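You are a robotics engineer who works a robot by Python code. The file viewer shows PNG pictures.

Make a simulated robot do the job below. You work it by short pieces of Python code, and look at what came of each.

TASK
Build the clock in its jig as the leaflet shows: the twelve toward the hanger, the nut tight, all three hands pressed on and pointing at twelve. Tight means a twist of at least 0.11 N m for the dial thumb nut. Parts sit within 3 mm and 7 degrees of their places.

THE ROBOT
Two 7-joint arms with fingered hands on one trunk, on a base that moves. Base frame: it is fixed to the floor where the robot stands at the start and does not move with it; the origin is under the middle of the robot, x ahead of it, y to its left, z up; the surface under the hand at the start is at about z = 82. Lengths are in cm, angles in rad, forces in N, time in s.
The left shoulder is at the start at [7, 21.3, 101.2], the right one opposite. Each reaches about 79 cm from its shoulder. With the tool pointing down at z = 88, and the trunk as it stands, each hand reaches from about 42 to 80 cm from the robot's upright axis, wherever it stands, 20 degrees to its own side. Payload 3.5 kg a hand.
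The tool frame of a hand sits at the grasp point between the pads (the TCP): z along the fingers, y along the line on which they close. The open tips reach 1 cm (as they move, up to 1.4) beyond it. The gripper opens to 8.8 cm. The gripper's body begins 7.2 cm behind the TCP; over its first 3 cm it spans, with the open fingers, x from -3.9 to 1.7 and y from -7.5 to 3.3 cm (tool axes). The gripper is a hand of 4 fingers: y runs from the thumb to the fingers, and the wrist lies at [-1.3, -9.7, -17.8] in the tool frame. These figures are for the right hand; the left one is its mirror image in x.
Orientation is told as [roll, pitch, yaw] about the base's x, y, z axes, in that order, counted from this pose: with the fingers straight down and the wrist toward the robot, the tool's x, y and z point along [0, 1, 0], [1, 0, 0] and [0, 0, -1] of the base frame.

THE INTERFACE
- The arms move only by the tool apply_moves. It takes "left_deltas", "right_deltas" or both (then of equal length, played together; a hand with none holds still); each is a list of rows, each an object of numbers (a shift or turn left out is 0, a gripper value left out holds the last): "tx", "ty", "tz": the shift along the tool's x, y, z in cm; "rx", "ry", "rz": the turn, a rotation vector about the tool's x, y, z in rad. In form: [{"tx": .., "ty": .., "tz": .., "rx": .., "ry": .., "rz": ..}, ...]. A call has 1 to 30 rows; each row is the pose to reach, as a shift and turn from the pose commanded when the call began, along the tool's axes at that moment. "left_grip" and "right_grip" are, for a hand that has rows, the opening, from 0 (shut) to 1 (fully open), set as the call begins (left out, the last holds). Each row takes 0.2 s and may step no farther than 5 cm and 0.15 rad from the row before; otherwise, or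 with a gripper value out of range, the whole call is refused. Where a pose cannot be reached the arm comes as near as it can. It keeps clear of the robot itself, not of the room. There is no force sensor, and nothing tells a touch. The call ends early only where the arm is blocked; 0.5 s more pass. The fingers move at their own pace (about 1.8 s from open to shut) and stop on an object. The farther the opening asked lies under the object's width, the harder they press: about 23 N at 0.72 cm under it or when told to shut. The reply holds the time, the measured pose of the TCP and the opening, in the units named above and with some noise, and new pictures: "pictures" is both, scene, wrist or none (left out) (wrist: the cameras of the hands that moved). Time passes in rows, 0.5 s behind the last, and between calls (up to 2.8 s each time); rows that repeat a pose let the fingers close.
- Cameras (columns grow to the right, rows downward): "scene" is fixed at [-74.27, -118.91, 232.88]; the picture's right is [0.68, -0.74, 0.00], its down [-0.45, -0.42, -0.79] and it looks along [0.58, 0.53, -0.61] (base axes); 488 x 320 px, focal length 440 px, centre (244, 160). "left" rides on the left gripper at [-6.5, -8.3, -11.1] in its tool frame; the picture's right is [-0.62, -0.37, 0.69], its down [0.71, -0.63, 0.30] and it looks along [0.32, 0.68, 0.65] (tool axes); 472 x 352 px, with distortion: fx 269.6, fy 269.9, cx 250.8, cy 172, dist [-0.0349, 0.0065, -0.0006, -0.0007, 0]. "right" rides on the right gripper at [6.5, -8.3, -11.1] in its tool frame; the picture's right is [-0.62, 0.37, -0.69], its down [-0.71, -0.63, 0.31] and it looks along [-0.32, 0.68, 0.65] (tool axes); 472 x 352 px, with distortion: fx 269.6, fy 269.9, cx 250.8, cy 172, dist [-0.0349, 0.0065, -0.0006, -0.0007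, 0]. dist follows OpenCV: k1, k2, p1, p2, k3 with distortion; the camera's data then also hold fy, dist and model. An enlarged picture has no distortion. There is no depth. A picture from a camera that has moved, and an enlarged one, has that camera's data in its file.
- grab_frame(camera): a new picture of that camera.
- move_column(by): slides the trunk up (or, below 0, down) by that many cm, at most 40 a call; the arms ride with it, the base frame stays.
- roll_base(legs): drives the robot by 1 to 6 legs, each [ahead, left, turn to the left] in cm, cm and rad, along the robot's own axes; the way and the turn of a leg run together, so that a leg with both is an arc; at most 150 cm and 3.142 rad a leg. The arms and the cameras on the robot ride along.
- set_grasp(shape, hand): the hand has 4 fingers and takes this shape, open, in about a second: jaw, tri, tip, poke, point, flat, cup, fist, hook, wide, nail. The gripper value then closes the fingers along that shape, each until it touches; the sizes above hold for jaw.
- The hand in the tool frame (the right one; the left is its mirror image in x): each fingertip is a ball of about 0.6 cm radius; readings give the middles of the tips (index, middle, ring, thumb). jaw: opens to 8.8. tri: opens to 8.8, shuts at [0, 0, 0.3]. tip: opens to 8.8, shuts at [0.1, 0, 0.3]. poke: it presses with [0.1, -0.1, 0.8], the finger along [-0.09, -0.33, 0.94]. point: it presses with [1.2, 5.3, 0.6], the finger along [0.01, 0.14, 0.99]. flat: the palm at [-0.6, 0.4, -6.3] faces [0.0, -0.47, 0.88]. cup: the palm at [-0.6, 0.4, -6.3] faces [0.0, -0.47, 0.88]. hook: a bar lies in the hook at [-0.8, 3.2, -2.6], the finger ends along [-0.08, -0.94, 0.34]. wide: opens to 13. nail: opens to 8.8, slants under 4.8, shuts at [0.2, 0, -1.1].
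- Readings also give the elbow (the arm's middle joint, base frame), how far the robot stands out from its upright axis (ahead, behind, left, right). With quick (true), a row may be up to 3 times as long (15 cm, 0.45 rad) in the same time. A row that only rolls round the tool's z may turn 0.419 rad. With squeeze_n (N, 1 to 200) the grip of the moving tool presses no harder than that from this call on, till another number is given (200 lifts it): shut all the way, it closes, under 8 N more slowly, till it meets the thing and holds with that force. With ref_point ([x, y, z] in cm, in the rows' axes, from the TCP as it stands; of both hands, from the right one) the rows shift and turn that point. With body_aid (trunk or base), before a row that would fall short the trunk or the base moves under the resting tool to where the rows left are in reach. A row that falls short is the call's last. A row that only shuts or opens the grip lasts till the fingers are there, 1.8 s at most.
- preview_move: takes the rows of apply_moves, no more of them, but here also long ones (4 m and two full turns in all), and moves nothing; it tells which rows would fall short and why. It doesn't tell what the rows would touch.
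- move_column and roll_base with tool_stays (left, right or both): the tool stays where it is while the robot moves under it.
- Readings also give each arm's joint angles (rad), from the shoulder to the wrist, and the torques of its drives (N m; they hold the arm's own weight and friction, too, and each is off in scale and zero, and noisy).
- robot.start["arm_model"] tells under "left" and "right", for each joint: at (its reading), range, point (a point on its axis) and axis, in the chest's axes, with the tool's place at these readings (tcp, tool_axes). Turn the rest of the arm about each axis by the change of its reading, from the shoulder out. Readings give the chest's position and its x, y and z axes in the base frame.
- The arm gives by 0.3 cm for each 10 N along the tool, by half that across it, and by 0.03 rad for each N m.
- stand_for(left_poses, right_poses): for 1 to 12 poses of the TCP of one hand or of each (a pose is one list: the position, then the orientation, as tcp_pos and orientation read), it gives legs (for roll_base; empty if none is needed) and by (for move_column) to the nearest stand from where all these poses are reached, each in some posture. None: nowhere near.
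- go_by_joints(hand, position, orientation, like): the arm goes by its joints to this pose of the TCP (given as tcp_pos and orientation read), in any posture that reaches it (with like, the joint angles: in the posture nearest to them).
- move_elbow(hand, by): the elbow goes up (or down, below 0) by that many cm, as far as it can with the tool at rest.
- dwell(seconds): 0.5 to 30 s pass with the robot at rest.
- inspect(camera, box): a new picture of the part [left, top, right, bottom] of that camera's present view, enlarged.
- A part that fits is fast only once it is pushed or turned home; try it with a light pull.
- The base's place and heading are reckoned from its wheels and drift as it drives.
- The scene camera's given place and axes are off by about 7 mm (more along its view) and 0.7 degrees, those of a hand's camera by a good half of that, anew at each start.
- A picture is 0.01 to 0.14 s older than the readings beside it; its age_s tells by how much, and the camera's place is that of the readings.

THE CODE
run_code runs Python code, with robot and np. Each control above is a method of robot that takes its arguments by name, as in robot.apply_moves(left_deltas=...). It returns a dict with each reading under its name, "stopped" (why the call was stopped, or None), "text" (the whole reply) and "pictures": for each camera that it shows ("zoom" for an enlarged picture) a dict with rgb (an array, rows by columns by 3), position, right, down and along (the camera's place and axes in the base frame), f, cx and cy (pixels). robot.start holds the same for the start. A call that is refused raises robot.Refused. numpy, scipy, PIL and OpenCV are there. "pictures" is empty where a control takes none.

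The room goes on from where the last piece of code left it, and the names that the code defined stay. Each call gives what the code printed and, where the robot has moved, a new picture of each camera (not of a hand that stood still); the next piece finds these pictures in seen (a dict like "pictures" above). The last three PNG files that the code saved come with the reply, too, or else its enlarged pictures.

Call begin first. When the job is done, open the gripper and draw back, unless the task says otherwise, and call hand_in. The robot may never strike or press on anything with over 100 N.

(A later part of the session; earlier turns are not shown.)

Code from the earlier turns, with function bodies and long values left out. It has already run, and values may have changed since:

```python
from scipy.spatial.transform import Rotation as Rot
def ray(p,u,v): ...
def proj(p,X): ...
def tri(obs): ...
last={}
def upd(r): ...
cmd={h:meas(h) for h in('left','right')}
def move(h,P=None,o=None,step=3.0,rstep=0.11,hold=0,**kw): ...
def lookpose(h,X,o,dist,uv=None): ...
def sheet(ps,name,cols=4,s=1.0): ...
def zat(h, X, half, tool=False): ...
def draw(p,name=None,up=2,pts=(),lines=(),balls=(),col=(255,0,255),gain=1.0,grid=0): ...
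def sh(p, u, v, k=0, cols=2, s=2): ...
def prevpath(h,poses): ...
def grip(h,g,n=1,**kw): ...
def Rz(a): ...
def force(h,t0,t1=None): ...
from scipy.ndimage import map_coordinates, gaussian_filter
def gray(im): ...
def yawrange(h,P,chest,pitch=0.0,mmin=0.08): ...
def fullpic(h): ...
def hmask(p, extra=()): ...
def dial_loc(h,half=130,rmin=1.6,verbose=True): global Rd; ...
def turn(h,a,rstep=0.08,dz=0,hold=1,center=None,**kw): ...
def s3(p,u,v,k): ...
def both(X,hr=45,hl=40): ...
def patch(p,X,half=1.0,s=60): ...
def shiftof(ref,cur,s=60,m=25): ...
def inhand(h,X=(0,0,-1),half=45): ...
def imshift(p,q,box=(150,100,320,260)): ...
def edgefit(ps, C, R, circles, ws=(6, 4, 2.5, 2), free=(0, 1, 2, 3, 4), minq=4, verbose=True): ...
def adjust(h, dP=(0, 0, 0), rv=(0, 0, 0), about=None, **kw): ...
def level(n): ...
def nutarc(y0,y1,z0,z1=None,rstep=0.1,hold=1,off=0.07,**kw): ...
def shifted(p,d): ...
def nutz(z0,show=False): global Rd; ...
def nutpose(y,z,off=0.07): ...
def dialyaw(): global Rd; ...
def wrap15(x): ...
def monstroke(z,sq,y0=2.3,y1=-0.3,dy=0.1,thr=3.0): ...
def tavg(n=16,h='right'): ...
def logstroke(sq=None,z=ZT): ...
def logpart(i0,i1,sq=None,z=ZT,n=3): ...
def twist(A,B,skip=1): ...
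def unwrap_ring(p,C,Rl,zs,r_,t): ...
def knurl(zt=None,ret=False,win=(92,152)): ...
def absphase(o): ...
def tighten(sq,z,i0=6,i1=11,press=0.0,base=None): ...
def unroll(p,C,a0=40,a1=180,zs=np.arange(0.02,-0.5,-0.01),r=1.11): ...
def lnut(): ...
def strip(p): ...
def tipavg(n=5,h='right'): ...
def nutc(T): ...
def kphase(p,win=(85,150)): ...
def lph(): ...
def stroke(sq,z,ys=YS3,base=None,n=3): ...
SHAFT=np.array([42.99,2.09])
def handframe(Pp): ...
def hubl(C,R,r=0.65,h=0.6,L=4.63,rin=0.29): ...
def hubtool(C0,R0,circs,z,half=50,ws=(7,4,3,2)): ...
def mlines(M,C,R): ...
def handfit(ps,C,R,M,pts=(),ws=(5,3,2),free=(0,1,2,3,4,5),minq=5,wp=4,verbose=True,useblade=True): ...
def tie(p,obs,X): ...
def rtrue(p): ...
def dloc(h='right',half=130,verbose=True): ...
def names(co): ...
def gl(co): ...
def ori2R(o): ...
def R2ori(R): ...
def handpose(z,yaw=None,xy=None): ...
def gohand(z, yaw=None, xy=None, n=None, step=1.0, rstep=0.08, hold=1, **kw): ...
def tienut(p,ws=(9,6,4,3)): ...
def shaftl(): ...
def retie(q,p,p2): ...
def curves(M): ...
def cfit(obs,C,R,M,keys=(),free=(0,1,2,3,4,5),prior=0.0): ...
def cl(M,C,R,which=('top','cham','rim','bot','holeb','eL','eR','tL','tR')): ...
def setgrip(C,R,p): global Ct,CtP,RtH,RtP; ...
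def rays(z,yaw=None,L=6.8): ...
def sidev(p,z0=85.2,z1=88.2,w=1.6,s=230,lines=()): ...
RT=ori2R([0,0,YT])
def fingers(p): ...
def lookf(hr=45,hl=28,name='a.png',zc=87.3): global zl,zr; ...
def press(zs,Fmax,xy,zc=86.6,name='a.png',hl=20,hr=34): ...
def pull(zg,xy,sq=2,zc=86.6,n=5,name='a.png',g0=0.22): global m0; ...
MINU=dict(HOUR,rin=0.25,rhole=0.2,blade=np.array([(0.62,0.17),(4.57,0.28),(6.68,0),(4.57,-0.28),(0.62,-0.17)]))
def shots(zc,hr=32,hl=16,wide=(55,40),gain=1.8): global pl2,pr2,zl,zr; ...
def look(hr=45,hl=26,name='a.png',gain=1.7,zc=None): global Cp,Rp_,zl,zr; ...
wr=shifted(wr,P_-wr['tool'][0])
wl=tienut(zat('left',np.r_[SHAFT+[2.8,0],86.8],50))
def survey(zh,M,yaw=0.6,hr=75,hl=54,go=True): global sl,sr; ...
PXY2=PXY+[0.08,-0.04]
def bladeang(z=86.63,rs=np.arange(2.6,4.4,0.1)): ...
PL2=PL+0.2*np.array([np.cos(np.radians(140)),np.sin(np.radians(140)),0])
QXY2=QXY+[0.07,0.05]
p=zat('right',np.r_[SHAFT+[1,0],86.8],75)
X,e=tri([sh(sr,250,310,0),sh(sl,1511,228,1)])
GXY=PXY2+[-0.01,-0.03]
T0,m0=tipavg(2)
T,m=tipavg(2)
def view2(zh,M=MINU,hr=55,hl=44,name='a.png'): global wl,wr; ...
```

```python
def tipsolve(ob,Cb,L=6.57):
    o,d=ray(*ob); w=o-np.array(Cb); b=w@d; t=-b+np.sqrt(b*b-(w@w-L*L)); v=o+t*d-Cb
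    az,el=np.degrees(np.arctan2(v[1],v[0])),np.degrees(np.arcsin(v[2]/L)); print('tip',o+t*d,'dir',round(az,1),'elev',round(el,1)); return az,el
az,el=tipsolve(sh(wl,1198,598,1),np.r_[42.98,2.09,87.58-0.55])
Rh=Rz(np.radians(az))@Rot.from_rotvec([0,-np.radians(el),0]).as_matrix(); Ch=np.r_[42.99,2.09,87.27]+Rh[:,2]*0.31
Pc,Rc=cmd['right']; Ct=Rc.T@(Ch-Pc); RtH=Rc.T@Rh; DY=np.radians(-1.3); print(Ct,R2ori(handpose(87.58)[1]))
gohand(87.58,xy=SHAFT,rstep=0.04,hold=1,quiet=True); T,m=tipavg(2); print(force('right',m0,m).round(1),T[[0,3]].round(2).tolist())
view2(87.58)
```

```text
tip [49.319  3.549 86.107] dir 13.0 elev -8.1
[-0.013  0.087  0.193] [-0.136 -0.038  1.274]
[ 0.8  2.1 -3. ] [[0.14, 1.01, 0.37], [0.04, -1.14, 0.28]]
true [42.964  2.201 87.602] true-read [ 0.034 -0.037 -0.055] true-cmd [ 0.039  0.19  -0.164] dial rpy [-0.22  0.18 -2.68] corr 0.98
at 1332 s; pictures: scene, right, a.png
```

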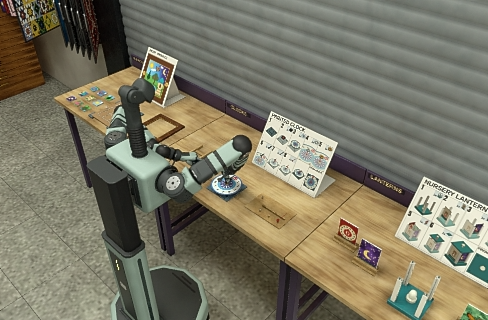

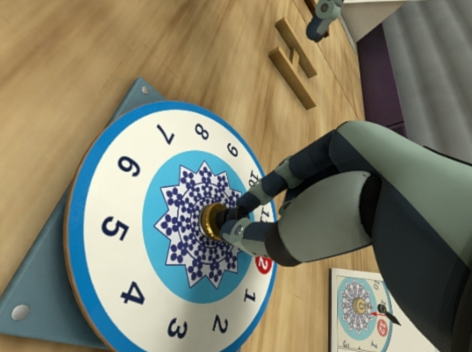

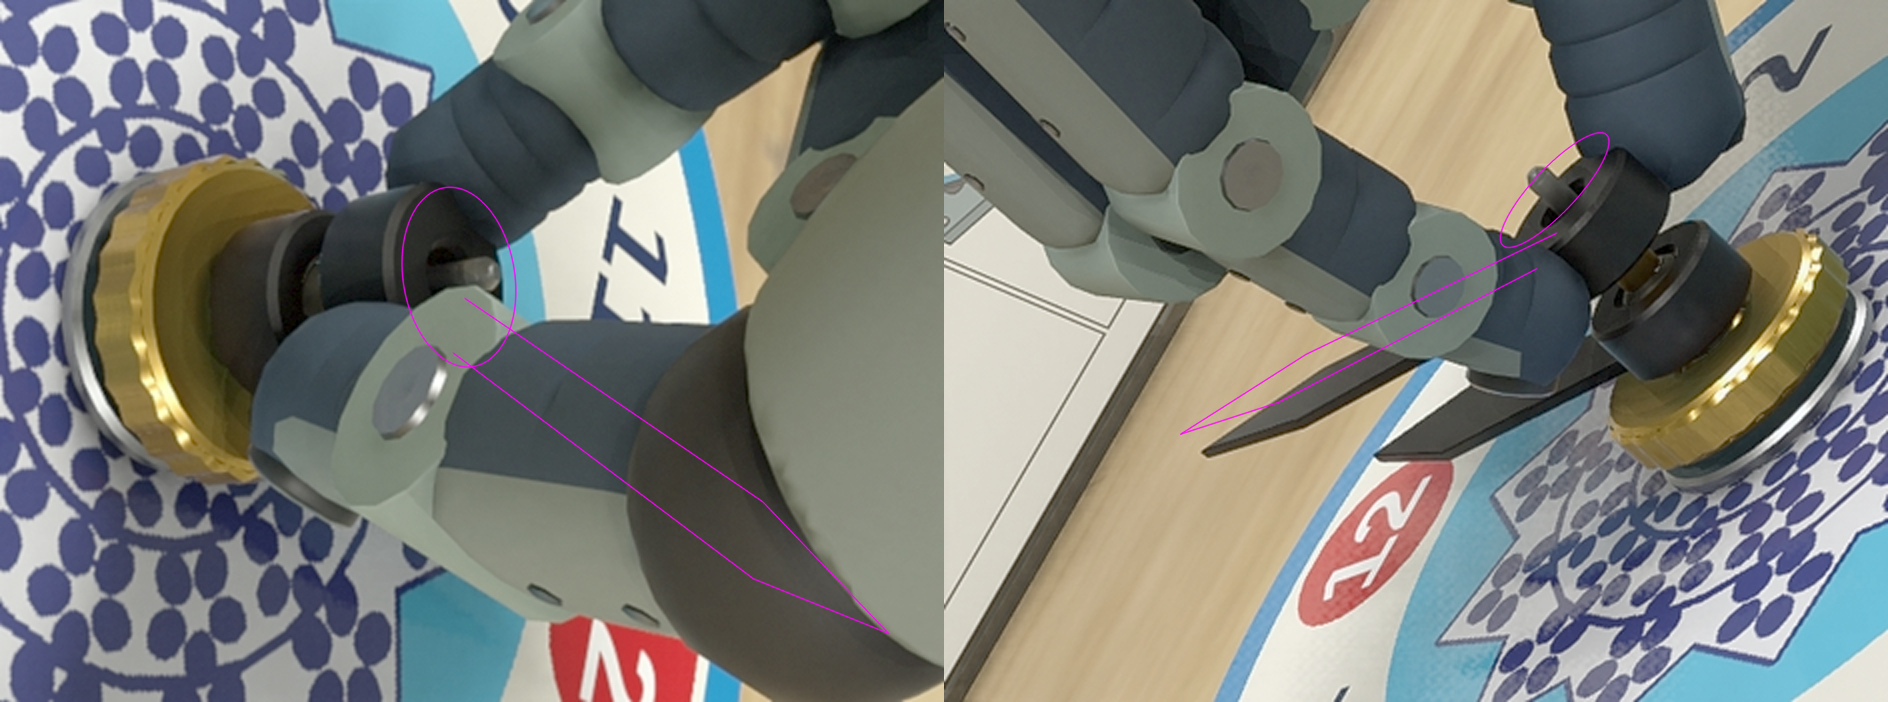

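```python
az,el=tipsolve(sh(wl,1204,453,1),np.r_[42.99,2.09,87.41-0.55])
T0,m0=tipavg(3)
gohand(87.42,xy=SHAFT+[0,-0.02],hold=0,step=0.08,quiet=True); T,m=tipavg(2); print(force('right',m0,m).round(1),T[[0,3]].round(2).tolist())
view2(87.25)
```

```text
tip [49.559  2.001 86.77 ] dir -0.8 elev -0.8
[ 0.3 -0.2 -0.2] [[0.14, 1.01, 0.37], [0.04, -1.14, 0.28]]
true [43.008  2.151 87.48 ] true-read [0.004 0.065 0.07 ] true-cmd [ 0.084  0.16  -0.126] dial rpy [-0.19  0.22 -2.7 ] corr 0.98
at 1335 s; pictures: scene, a.png
```

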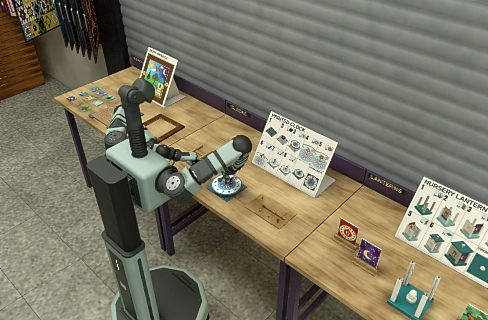

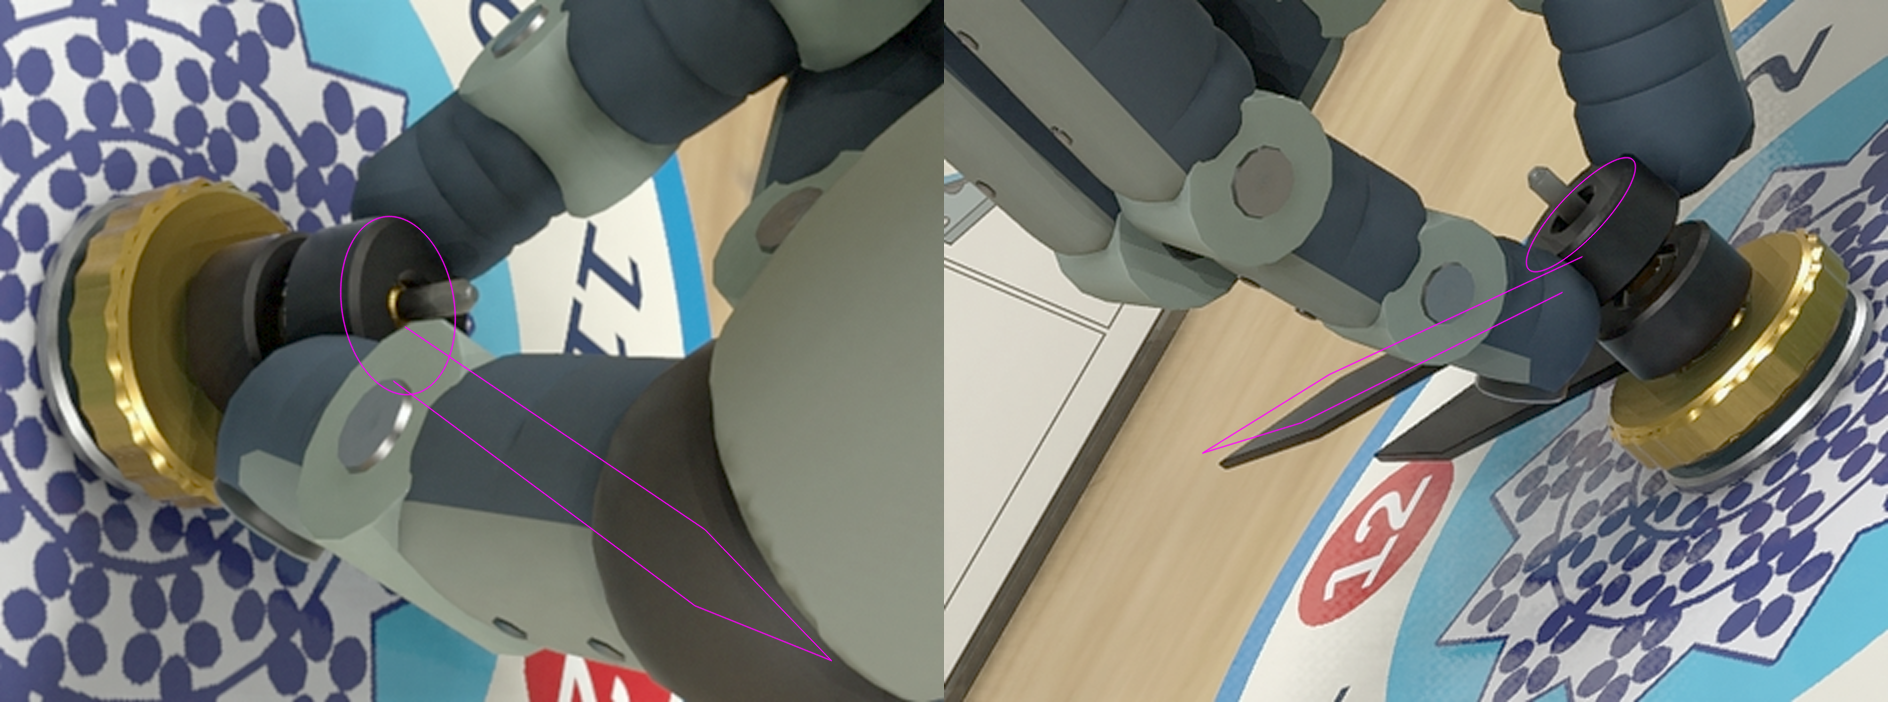

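```python
tipsolve(sh(wl,1223,463,1),np.r_[42.99,2.09,87.29-0.55])
def autotip(p,Xg,rad=28):
    G=gaussian_filter(gray(p['rgb']),0.5); u0,v0=proj(p,Xg)[0]; vv,uu=np.mgrid[0:G.shape[0],0:G.shape[1]]; m=(G<75)&(np.hypot(uu-u0,vv-v0)<rad); s=np.where(m,uu-0.35*vv,1e9); k=np.unravel_index(s.argmin(),s.shape); return (p,float(k[1]),float(k[0]))
ims=[]
for z in np.arange(87.34,86.85,-0.08):
    gohand(z,xy=SHAFT+[0,-0.02],hold=0,step=0.08,quiet=True,tol=1.2); T,m=tipavg(2); F=force('right',m0,m); print(round(z,2),F.round(1),T[[0,3]].round(2).tolist())
    wl=tienut(zat('left',np.r_[SHAFT+[2.8,0],86.8],44)); ob=autotip(wl,np.r_[49.55,2,86.6]); az,el=tipsolve(ob,np.r_[42.99,2.09,86.63]); ims.append(draw(wl,up=1,gain=1.6))
    if F[2]<-4 or abs(az+1.3)>2.5: break
sheet(ims,'a.png',cols=4)
```

```text
tip [49.555  1.945 86.522] dir -1.3 elev -1.9
87.34 [ 0.6 -0.5 -0.4] [[0.14, 1.01, 0.37], [0.04, -1.14, 0.28]]
tip [49.558  1.963 86.519] dir -1.1 elev -1.0
87.26 [-0.3 -1.7 -0.5] [[0.09, 0.91, 0.3], [0.04, -1.14, 0.28]]
tip [49.558  1.95  86.575] dir -1.2 elev -0.5
87.18 [-1.3 -1.7 -0.3] [[0.09, 0.91, 0.3], [0.04, -1.14, 0.28]]
tip [49.56   2.088 86.706] dir -0.0 elev 0.7
87.1 [-1.3 -1.7 -0.3] [[0.09, 0.91, 0.3], [0.04, -1.14, 0.28]]
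tip [49.56   2.089 86.707] dir -0.0 elev 0.7
87.02 [-0.8 -1.4 -1.9] [[0.09, 0.91, 0.3], [0.04, -1.14, 0.28]]
tip [49.56   2.102 86.571] dir 0.1 elev -0.5
86.94 [-1.4 -2.4 -1.9] [[0.09, 0.91, 0.3], [0.04, -1.14, 0.28]]
tip [49.56   2.097 86.586] dir 0.1 elev -0.4
86.86 [-0.5 -1.2 -2.9] [[0.09, 0.91, 0.3], [0.04, -1.14, 0.28]]
tip [49.56   2.095 86.577] dir 0.0 elev -0.5
at 1345 s; pictures: scene, right, a.png
```

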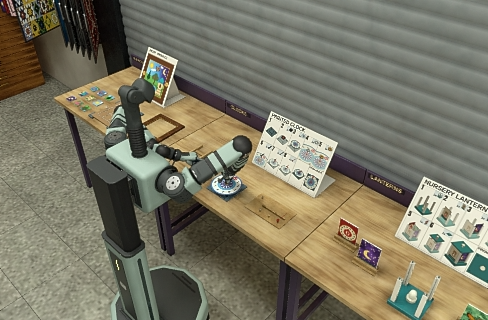

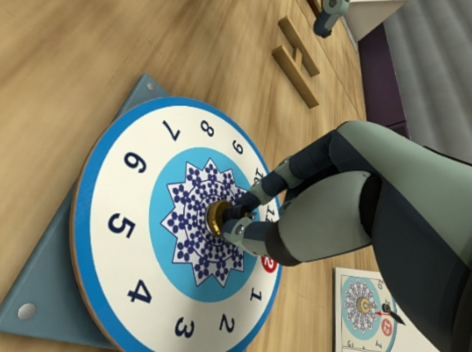

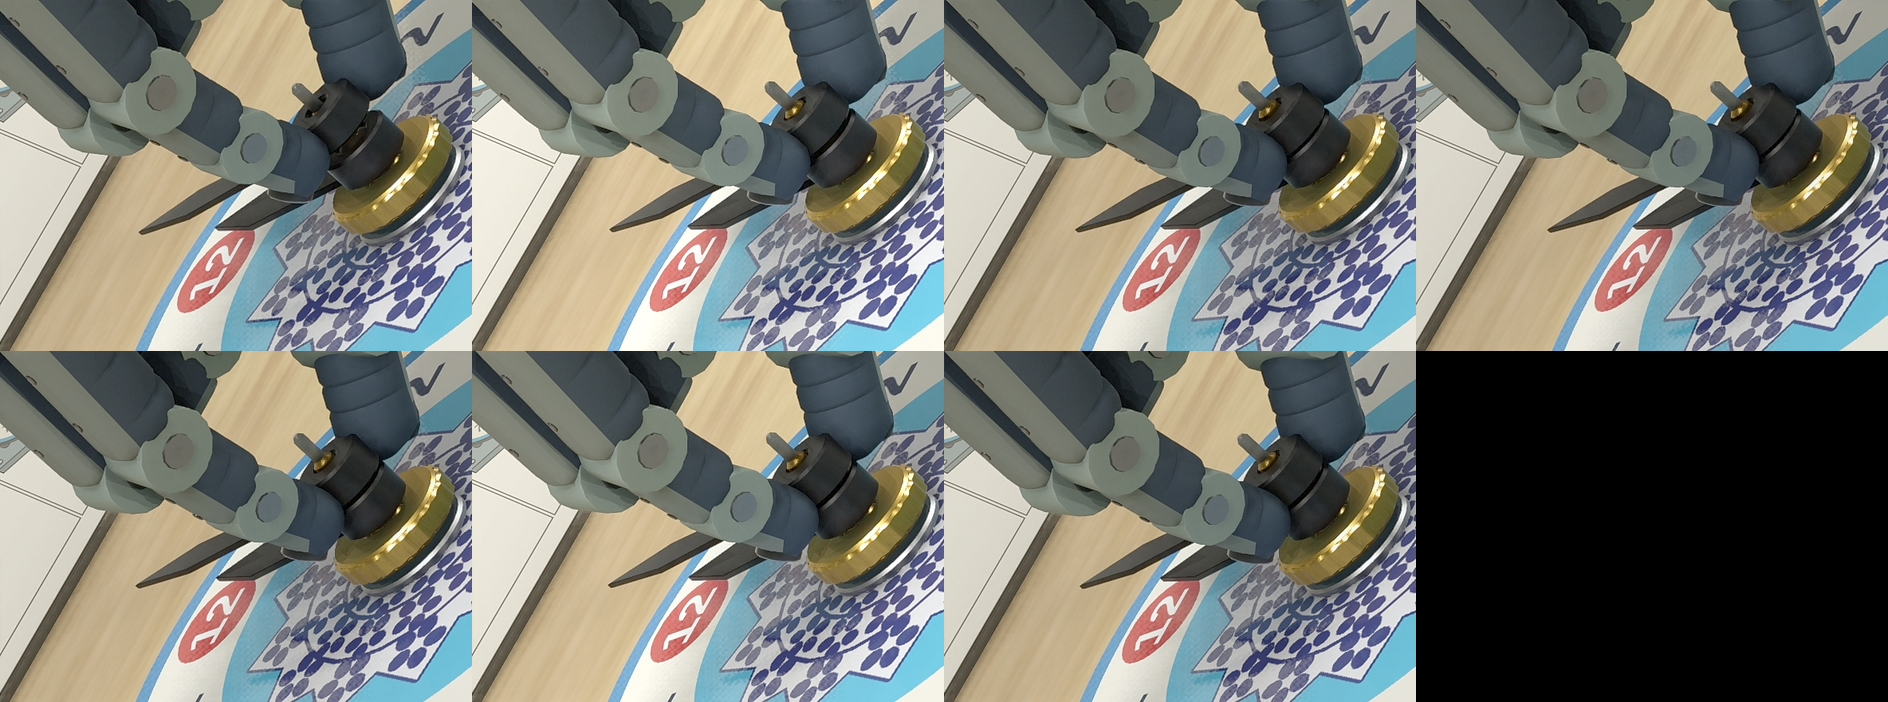

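```python
grip('right',0.24,4); move('right',cmd['right'][0]+[0,0,1.5],step=0.4,quiet=True); move('right',cmd['right'][0]+[0,0,3],step=1,quiet=True)
survey(87.2,MINU)
zl=tienut(zat('left',np.r_[SHAFT,86.7],20)); zr=zat('right',np.r_[SHAFT,86.7],26)
sheet([draw(zr,up=2,gain=1.7),draw(zl,up=2,gain=1.7)],'c.png',cols=2)
```

```text
true [45.471 -6.833 92.49 ] true-read [ 0.04   0.089 -0.009] true-cmd [-0.029  0.16  -0.078] dial rpy [ 0.02  0.22 -2.65] corr 0.87
at 1353 s; pictures: scene, right, a.png, c.png
```

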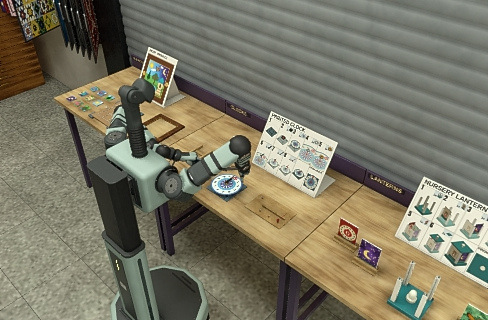

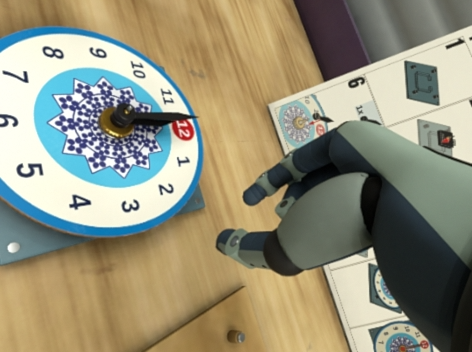

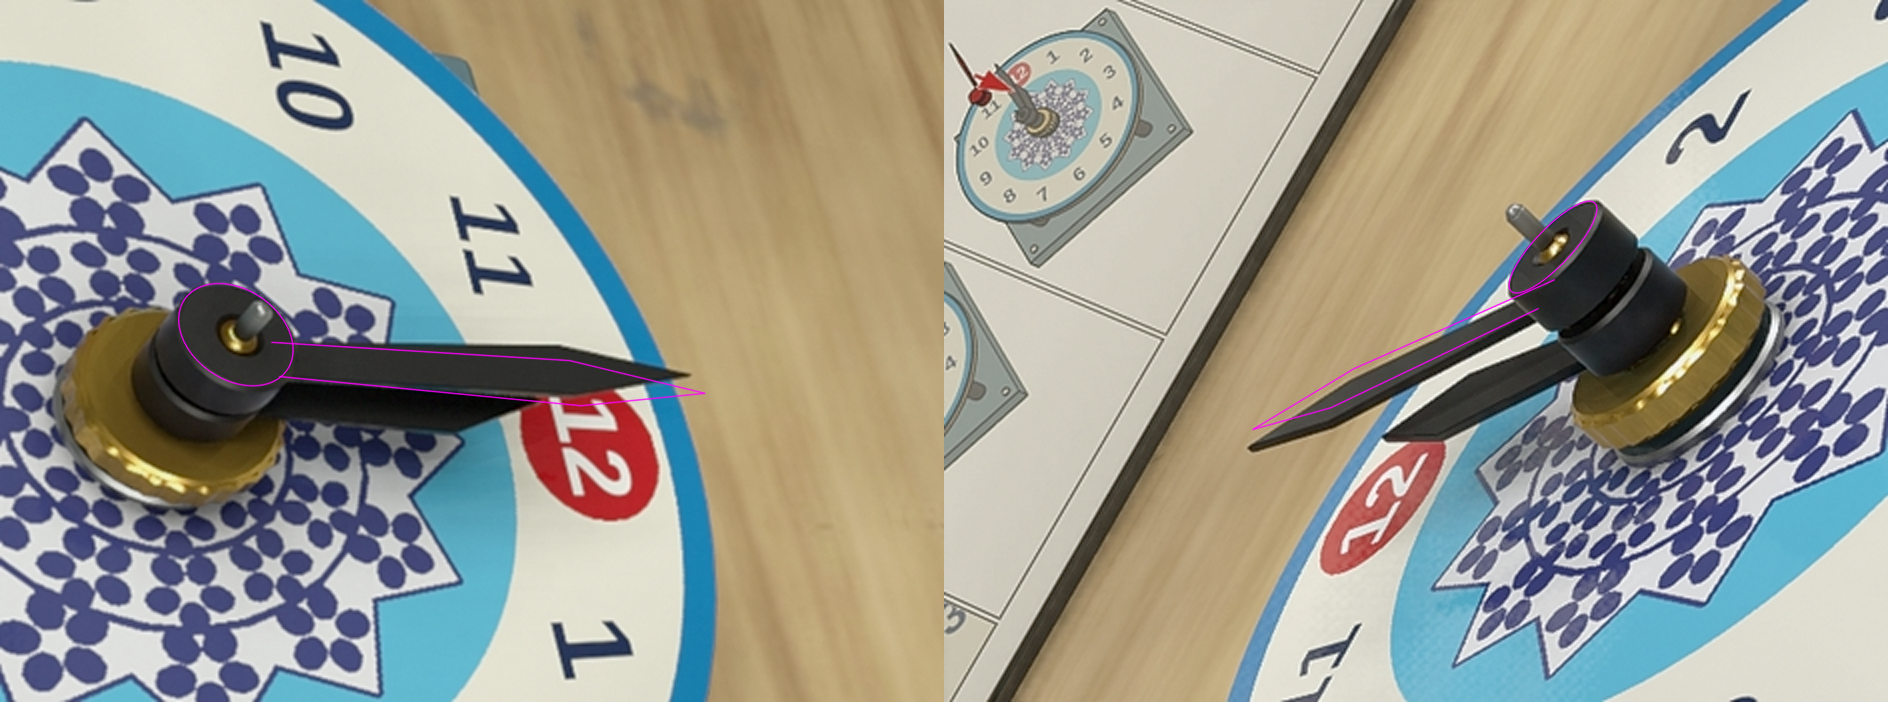

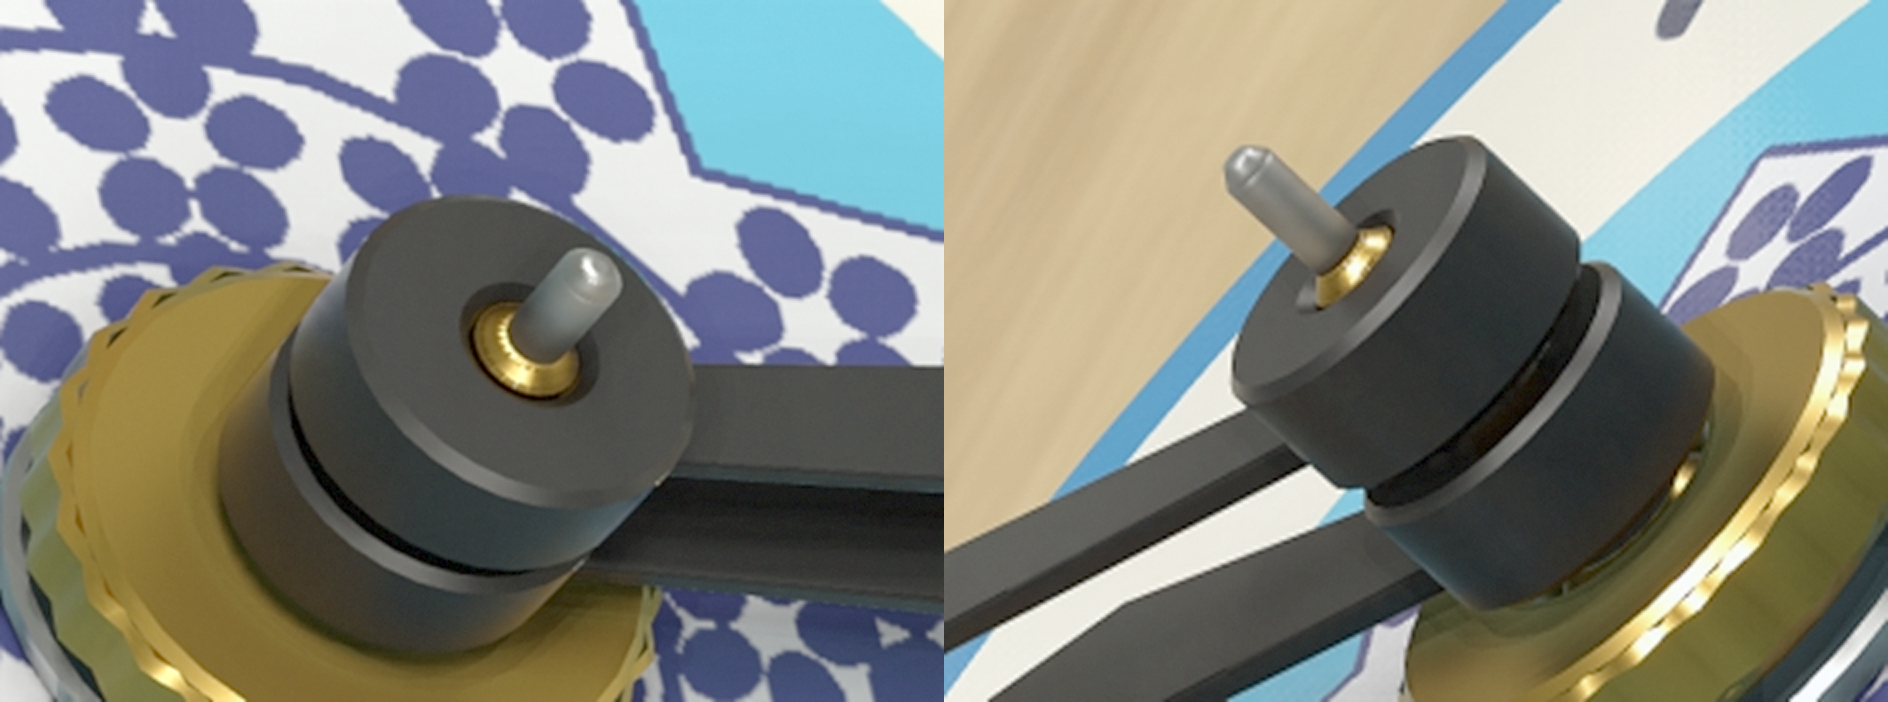

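```python
X,e=tri([sh(sr,690,375,0),sh(sl,1250,447,1)]); print('minute tip',X,e,np.degrees(np.arctan2(*(X[:2]-SHAFT)[::-1])))
SH2=np.array([41.4,-33.15,84.2]); V2={}
for k,y in enumerate([1.3,-0.3]):
    P=lookpose('right',SH2+[2,0,0],[0,0,y],21,uv=(140,150)); print(P)
    if k==0: move('right',[45,-20,94],[0,0,1.0],quiet=True)
    move('right',P,[0,0,y],hold=2); upd(robot.dwell(seconds=0.5))
    V2[k]=(zat('right',SH2,24),zat('right',SH2+[3.5,0,-0.2],75))
sheet([draw(V2[k][j],up=2,gain=1.3) for j in(0,1) for k in(0,1)],'a.png',cols=2)
```

```text
minute tip [49.569  2.081 86.634] [0.003, 0.003] -0.07839701943896141
[ 48.766 -37.64   90.647]
right at [48.75, -37.63, 90.51] [0.001, -0.002, 1.294] open 2.14 err [-0.016  0.01  -0.137] [ 0.002  0.    -0.006]
[ 38.756 -38.382  90.647]
right at [38.53, -38.34, 90.45] [0.003, 0.003, -0.301] open 2.14 err [-0.226  0.042 -0.197] [ 0.004  0.002 -0.001]
at 1362 s; pictures: scene, right, a.png
```

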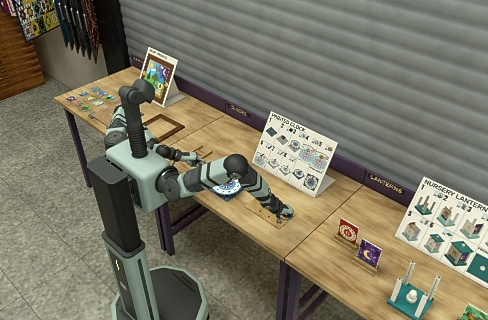

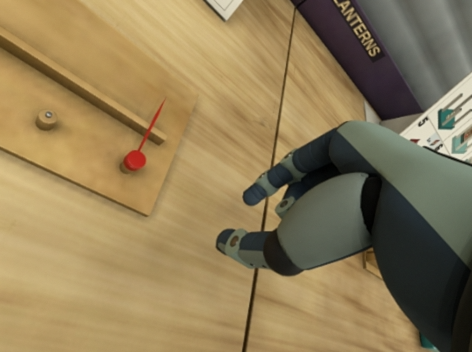

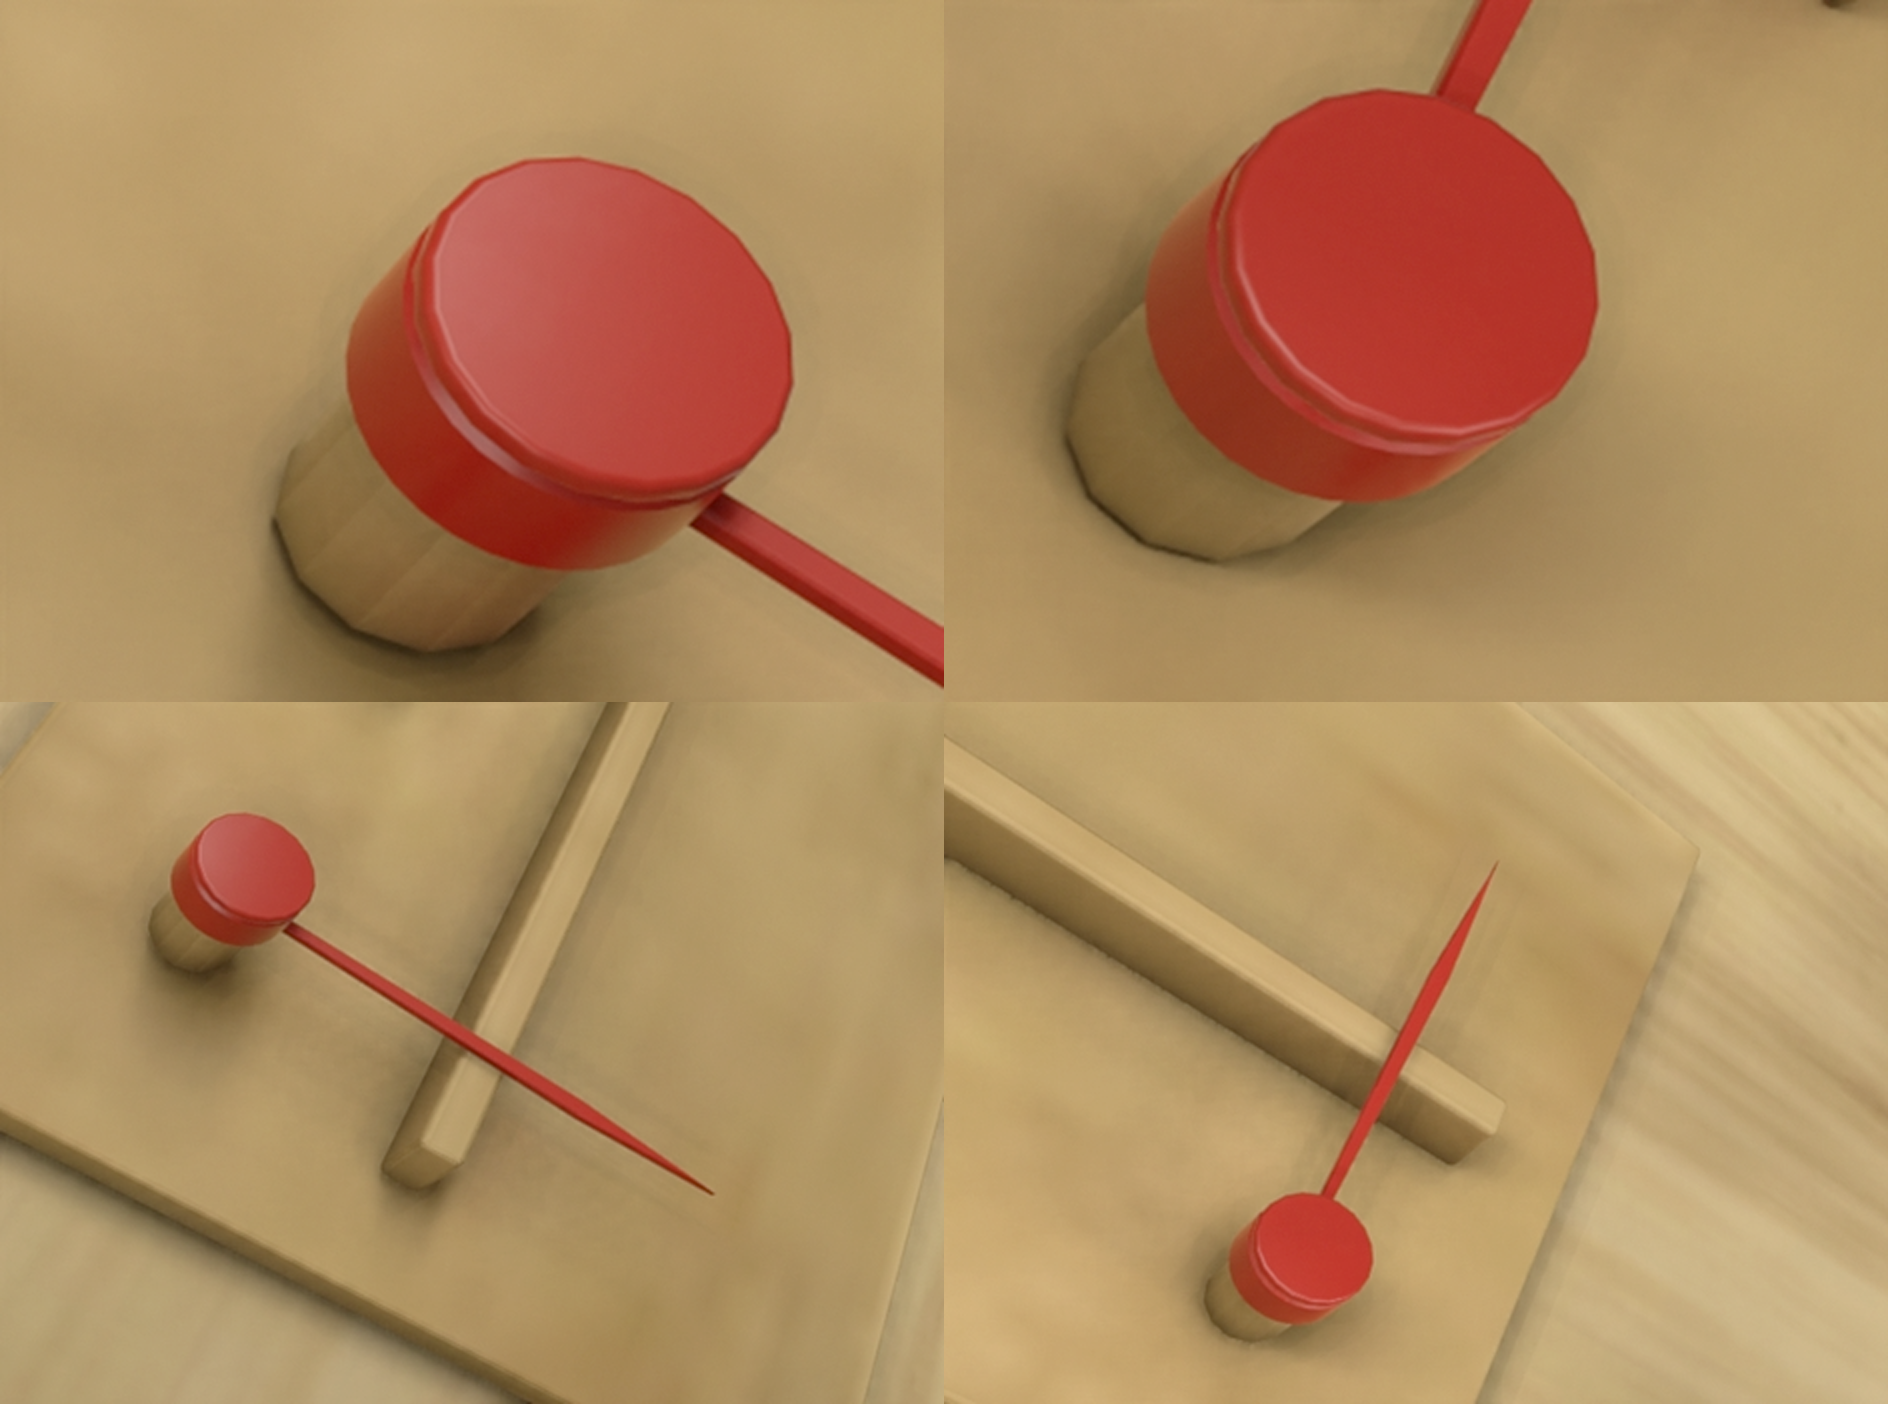

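```python
a,b,c,d=V2[0][0],V2[1][0],V2[0][1],V2[1][1]
print(tri([sh(c,714,1194,2),sh(d,1497,862,3)]), tri([sh(a,614,322,0),sh(b,1416,261,1)]))
SEC=dict(r=0.65,ch=0.02,rhole=0.12,h=0.72,zb=-0.62,blade=np.array([(0.64,0.06),(5.0,0.11),(7.0,0),(5.0,-0.11),(0.64,-0.06)]),rin=0.1)
ob=[(a,0,'top',[(438,290),(460,375),(530,455),(620,486),(710,475),(792,380),(770,280),(690,200),(580,158),(480,182)]),(a,0,'bot',[(347,370),(400,470),(480,545),(570,570)]),
    (b,1,'top',[(1236,225),(1265,320),(1330,395),(1440,432),(1530,412),(1597,300),(1572,200),(1485,115),(1380,90),(1280,125)]),(b,1,'bot',[(1146,300),(1175,405),(1260,475),(1360,501)])]
SC,SR,M2=cfit(ob,tri([sh(a,614,322,0),sh(b,1416,261,1)])[0],np.eye(3),SEC,keys=('r','h'),free=(0,1,2,3,4))
Xt=tri([sh(c,714,1194,2),sh(d,1497,862,3)])[0]; print(Xt-SC,np.degrees(np.arctan2(*(Xt-SC)[1::-1])))
prevpath('right',[([41.4,-33.2,92],[0,0,0.6]),([41.4,-33.2,90],RT),([41.4,-33.2,84.4],RT),([41.4,-33.2,91],RT),([42,-15,91],RT),([43,2,90],RT)])
```

```text
(array([ 48.536, -32.859,  83.724]), [0.104, 0.104]) (array([ 41.614, -32.863,  84.442]), [0.086, 0.086])
hub [ 41.558 -32.888  84.458] normal [ 0.025 -0.029  0.999] tilt 2.2 dir 0.0 rms 9.96 {'r': np.float64(0.66), 'h': np.float64(0.711)} sd [0.013 0.008 0.013 0.028 0.036 0.006 0.032]
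[ 6.978  0.029 -0.733] 0.23669686727625014
every row is in reach
at 1362 s; pictures: scene
```

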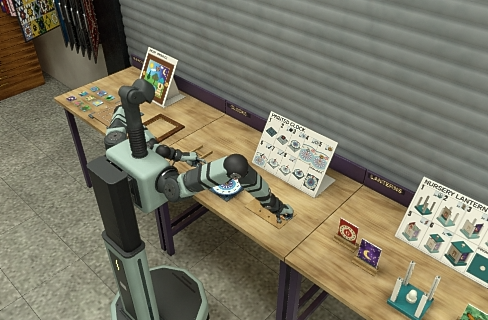

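```python
SC=np.array([41.6,-32.87,84.45]); SXY=SC[:2]-(RT@[0.08,-0.05,0])[:2]-[0.03,0.1]
move('right',[41.4,-33.2,92],[0,0,0.6],quiet=True); move('right',np.r_[SXY,90],RT,grip=0.26,quiet=True); move('right',np.r_[SXY,86.2],step=1.2,hold=2); upd(robot.dwell(seconds=0.5))
def redcap(p,C0,R0_=np.eye(3),ws=(10,6,4,3)):
    return edgefit([p],C0,R0_,[(0,0.645)],ws=ws,free=(0,1),verbose=False)[0]
p=zat('right',SC+[0,0,0.6],50); C=redcap(p,SC); Pt,Rt=p['tool']; print(C,Rt.T@(C-Pt),last['right_fingertips'])
draw(p,'a.png',up=2,gain=1.3,lines=cl(SEC,C,np.eye(3),('top','bot','eL','eR')))
```

```text
right at [41.43, -32.76, 86.05] [0.002, 0.0, 1.513] open 2.2 err [-0.222  0.164 -0.15 ] [ 0.     0.002 -0.007]
[ 41.685 -32.787  84.45 ] [-0.292 -0.082  1.545] [[0.05, 1.73, 0.25], [-0.76, -0.26, -3.99], [-2.13, -0.57, -4.52], [-0.04, -1.8, 0.24]]
at 1368 s; pictures: scene, right, a.png
```

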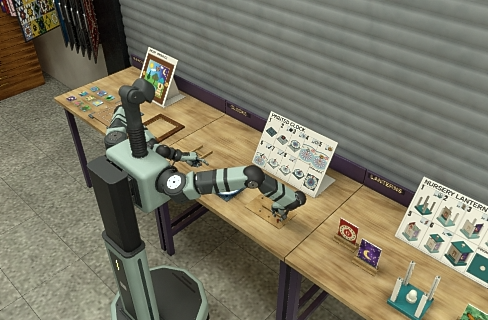

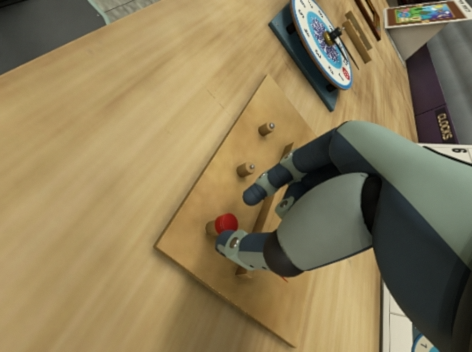

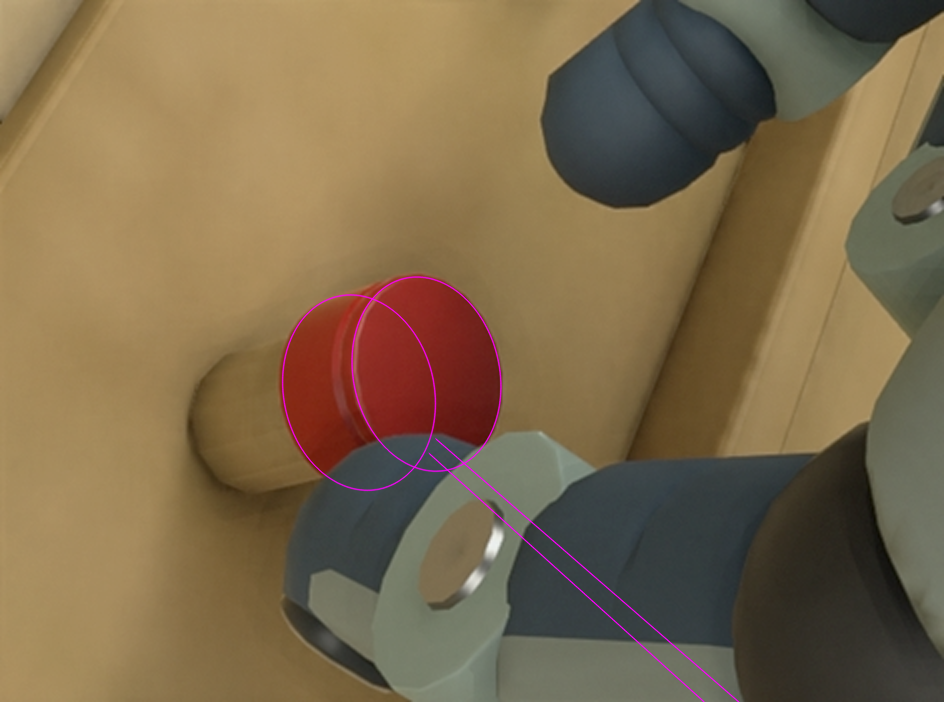

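```python
SXY=SXY-RT[:2,0]*0.37
move('right',np.r_[SXY,86.0],quiet=True); move('right',np.r_[SXY,84.66],step=0.4,hold=2); T0,m0=tipavg(2)
p=zat('right',SC,45); C=redcap(p,C); Pt,Rt=p['tool']; print(C,Rt.T@(C-Pt),T0[[0,3]].round(2).tolist())
q=zat('left',SC,20)
sheet([draw(p,up=2,gain=1.3,lines=cl(SEC,C,np.eye(3),('top','bot','eL','eR'))),draw(q,up=2,gain=1.3)],'a.png',cols=2)
```

```text
right at [41.94, -32.81, 84.38] [0.004, 0.0, 1.513] open 2.2 err [-0.082  0.133 -0.28 ] [ 0.     0.004 -0.007]
[ 41.788 -32.809  84.45 ] [ 0.131 -0.075 -0.003] [[0.05, 1.73, 0.25], [-0.04, -1.8, 0.24]]
at 1371 s; pictures: scene, right, a.png
```

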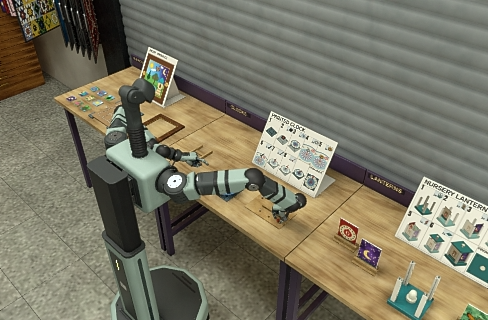

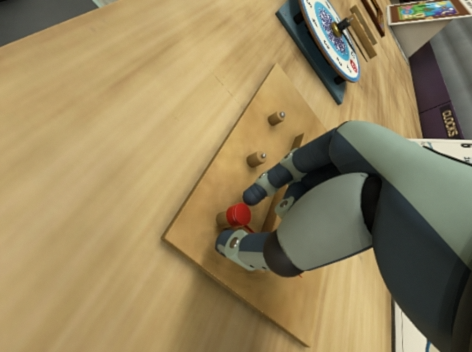

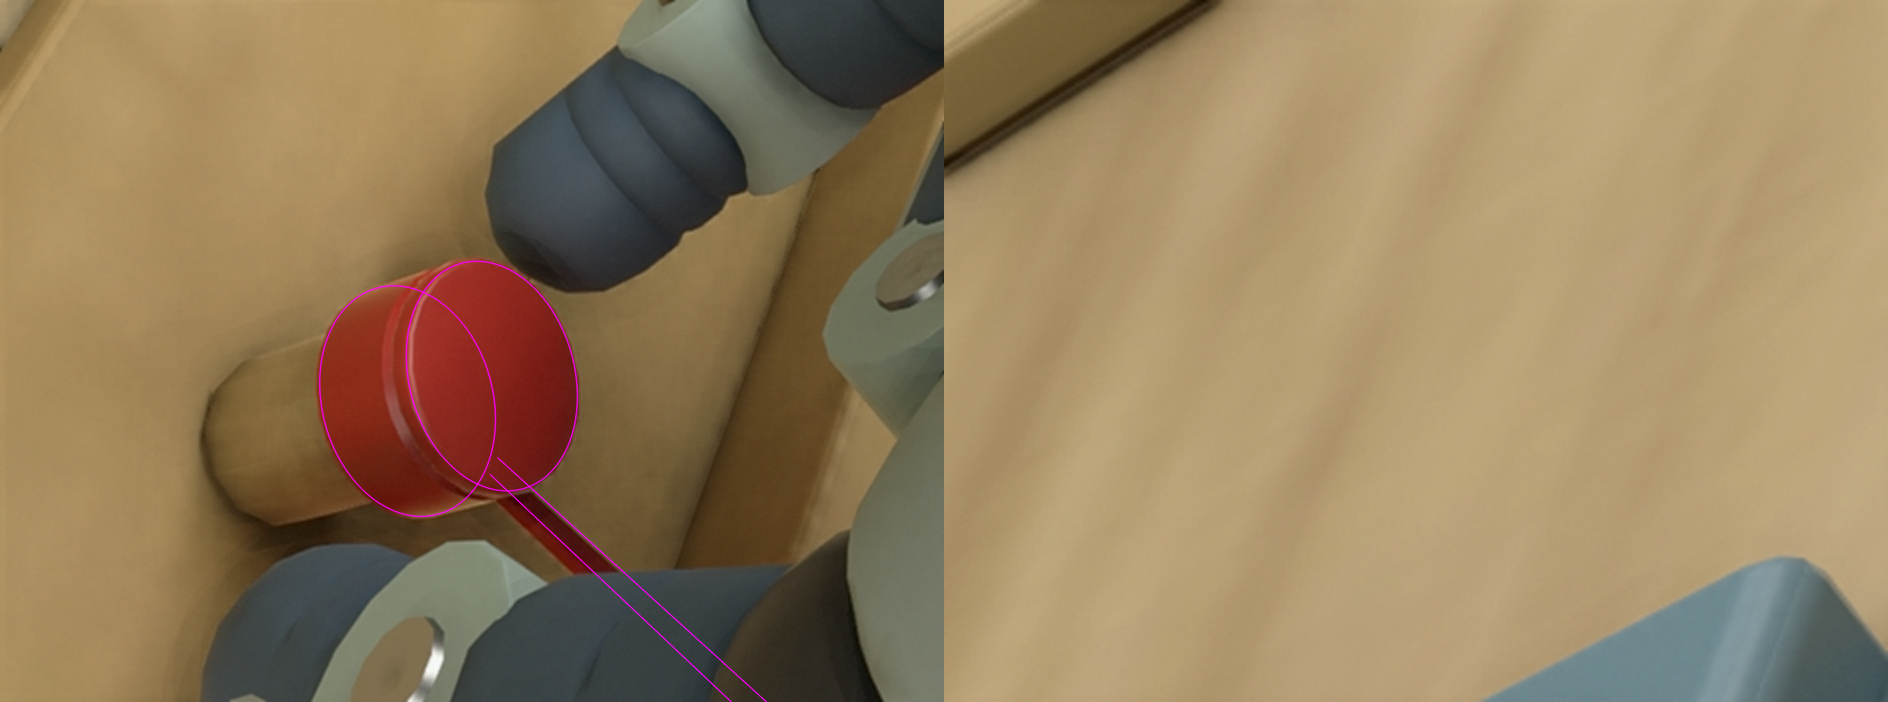

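```python
i0=inhand('right',(0,-0.1,0.3),45)
grip('right',0.0,5,squeeze_n=4); upd(robot.dwell(seconds=2)); T,m=tipavg(2); print('grip',last['right_opening'],T[[0,3]].round(2).tolist(),force('right',m0,m).round(1)); i1=inhand('right',(0,-0.1,0.3),45)
if last['right_opening']>0.4:
    move('right',cmd['right'][0]+[0,0,0.4],step=0.1,quiet=True); T,m=tipavg(2); print(force('right',m0,m).round(1))
    move('right',cmd['right'][0]+[0,0,0.8],step=0.2,quiet=True); i2=inhand('right',(0,-0.1,0.3),45); upd(robot.dwell(seconds=4)); i3=inhand('right',(0,-0.1,0.3),45); print(last['right_opening'])
    sheet([draw(q,up=2,gain=1.3) for q in(i0,i1,i2,i3)],'a.png',cols=2)
else: sheet([draw(q,up=2,gain=1.3) for q in(i0,i1)],'a.png',cols=2)
```

```text
grip 0.28 [[0.12, 0.89, 0.36], [-0.02, -1.05, 0.29]] [-2.4  0.8 -0.4]
at 1376 s; pictures: scene, right, a.png
```

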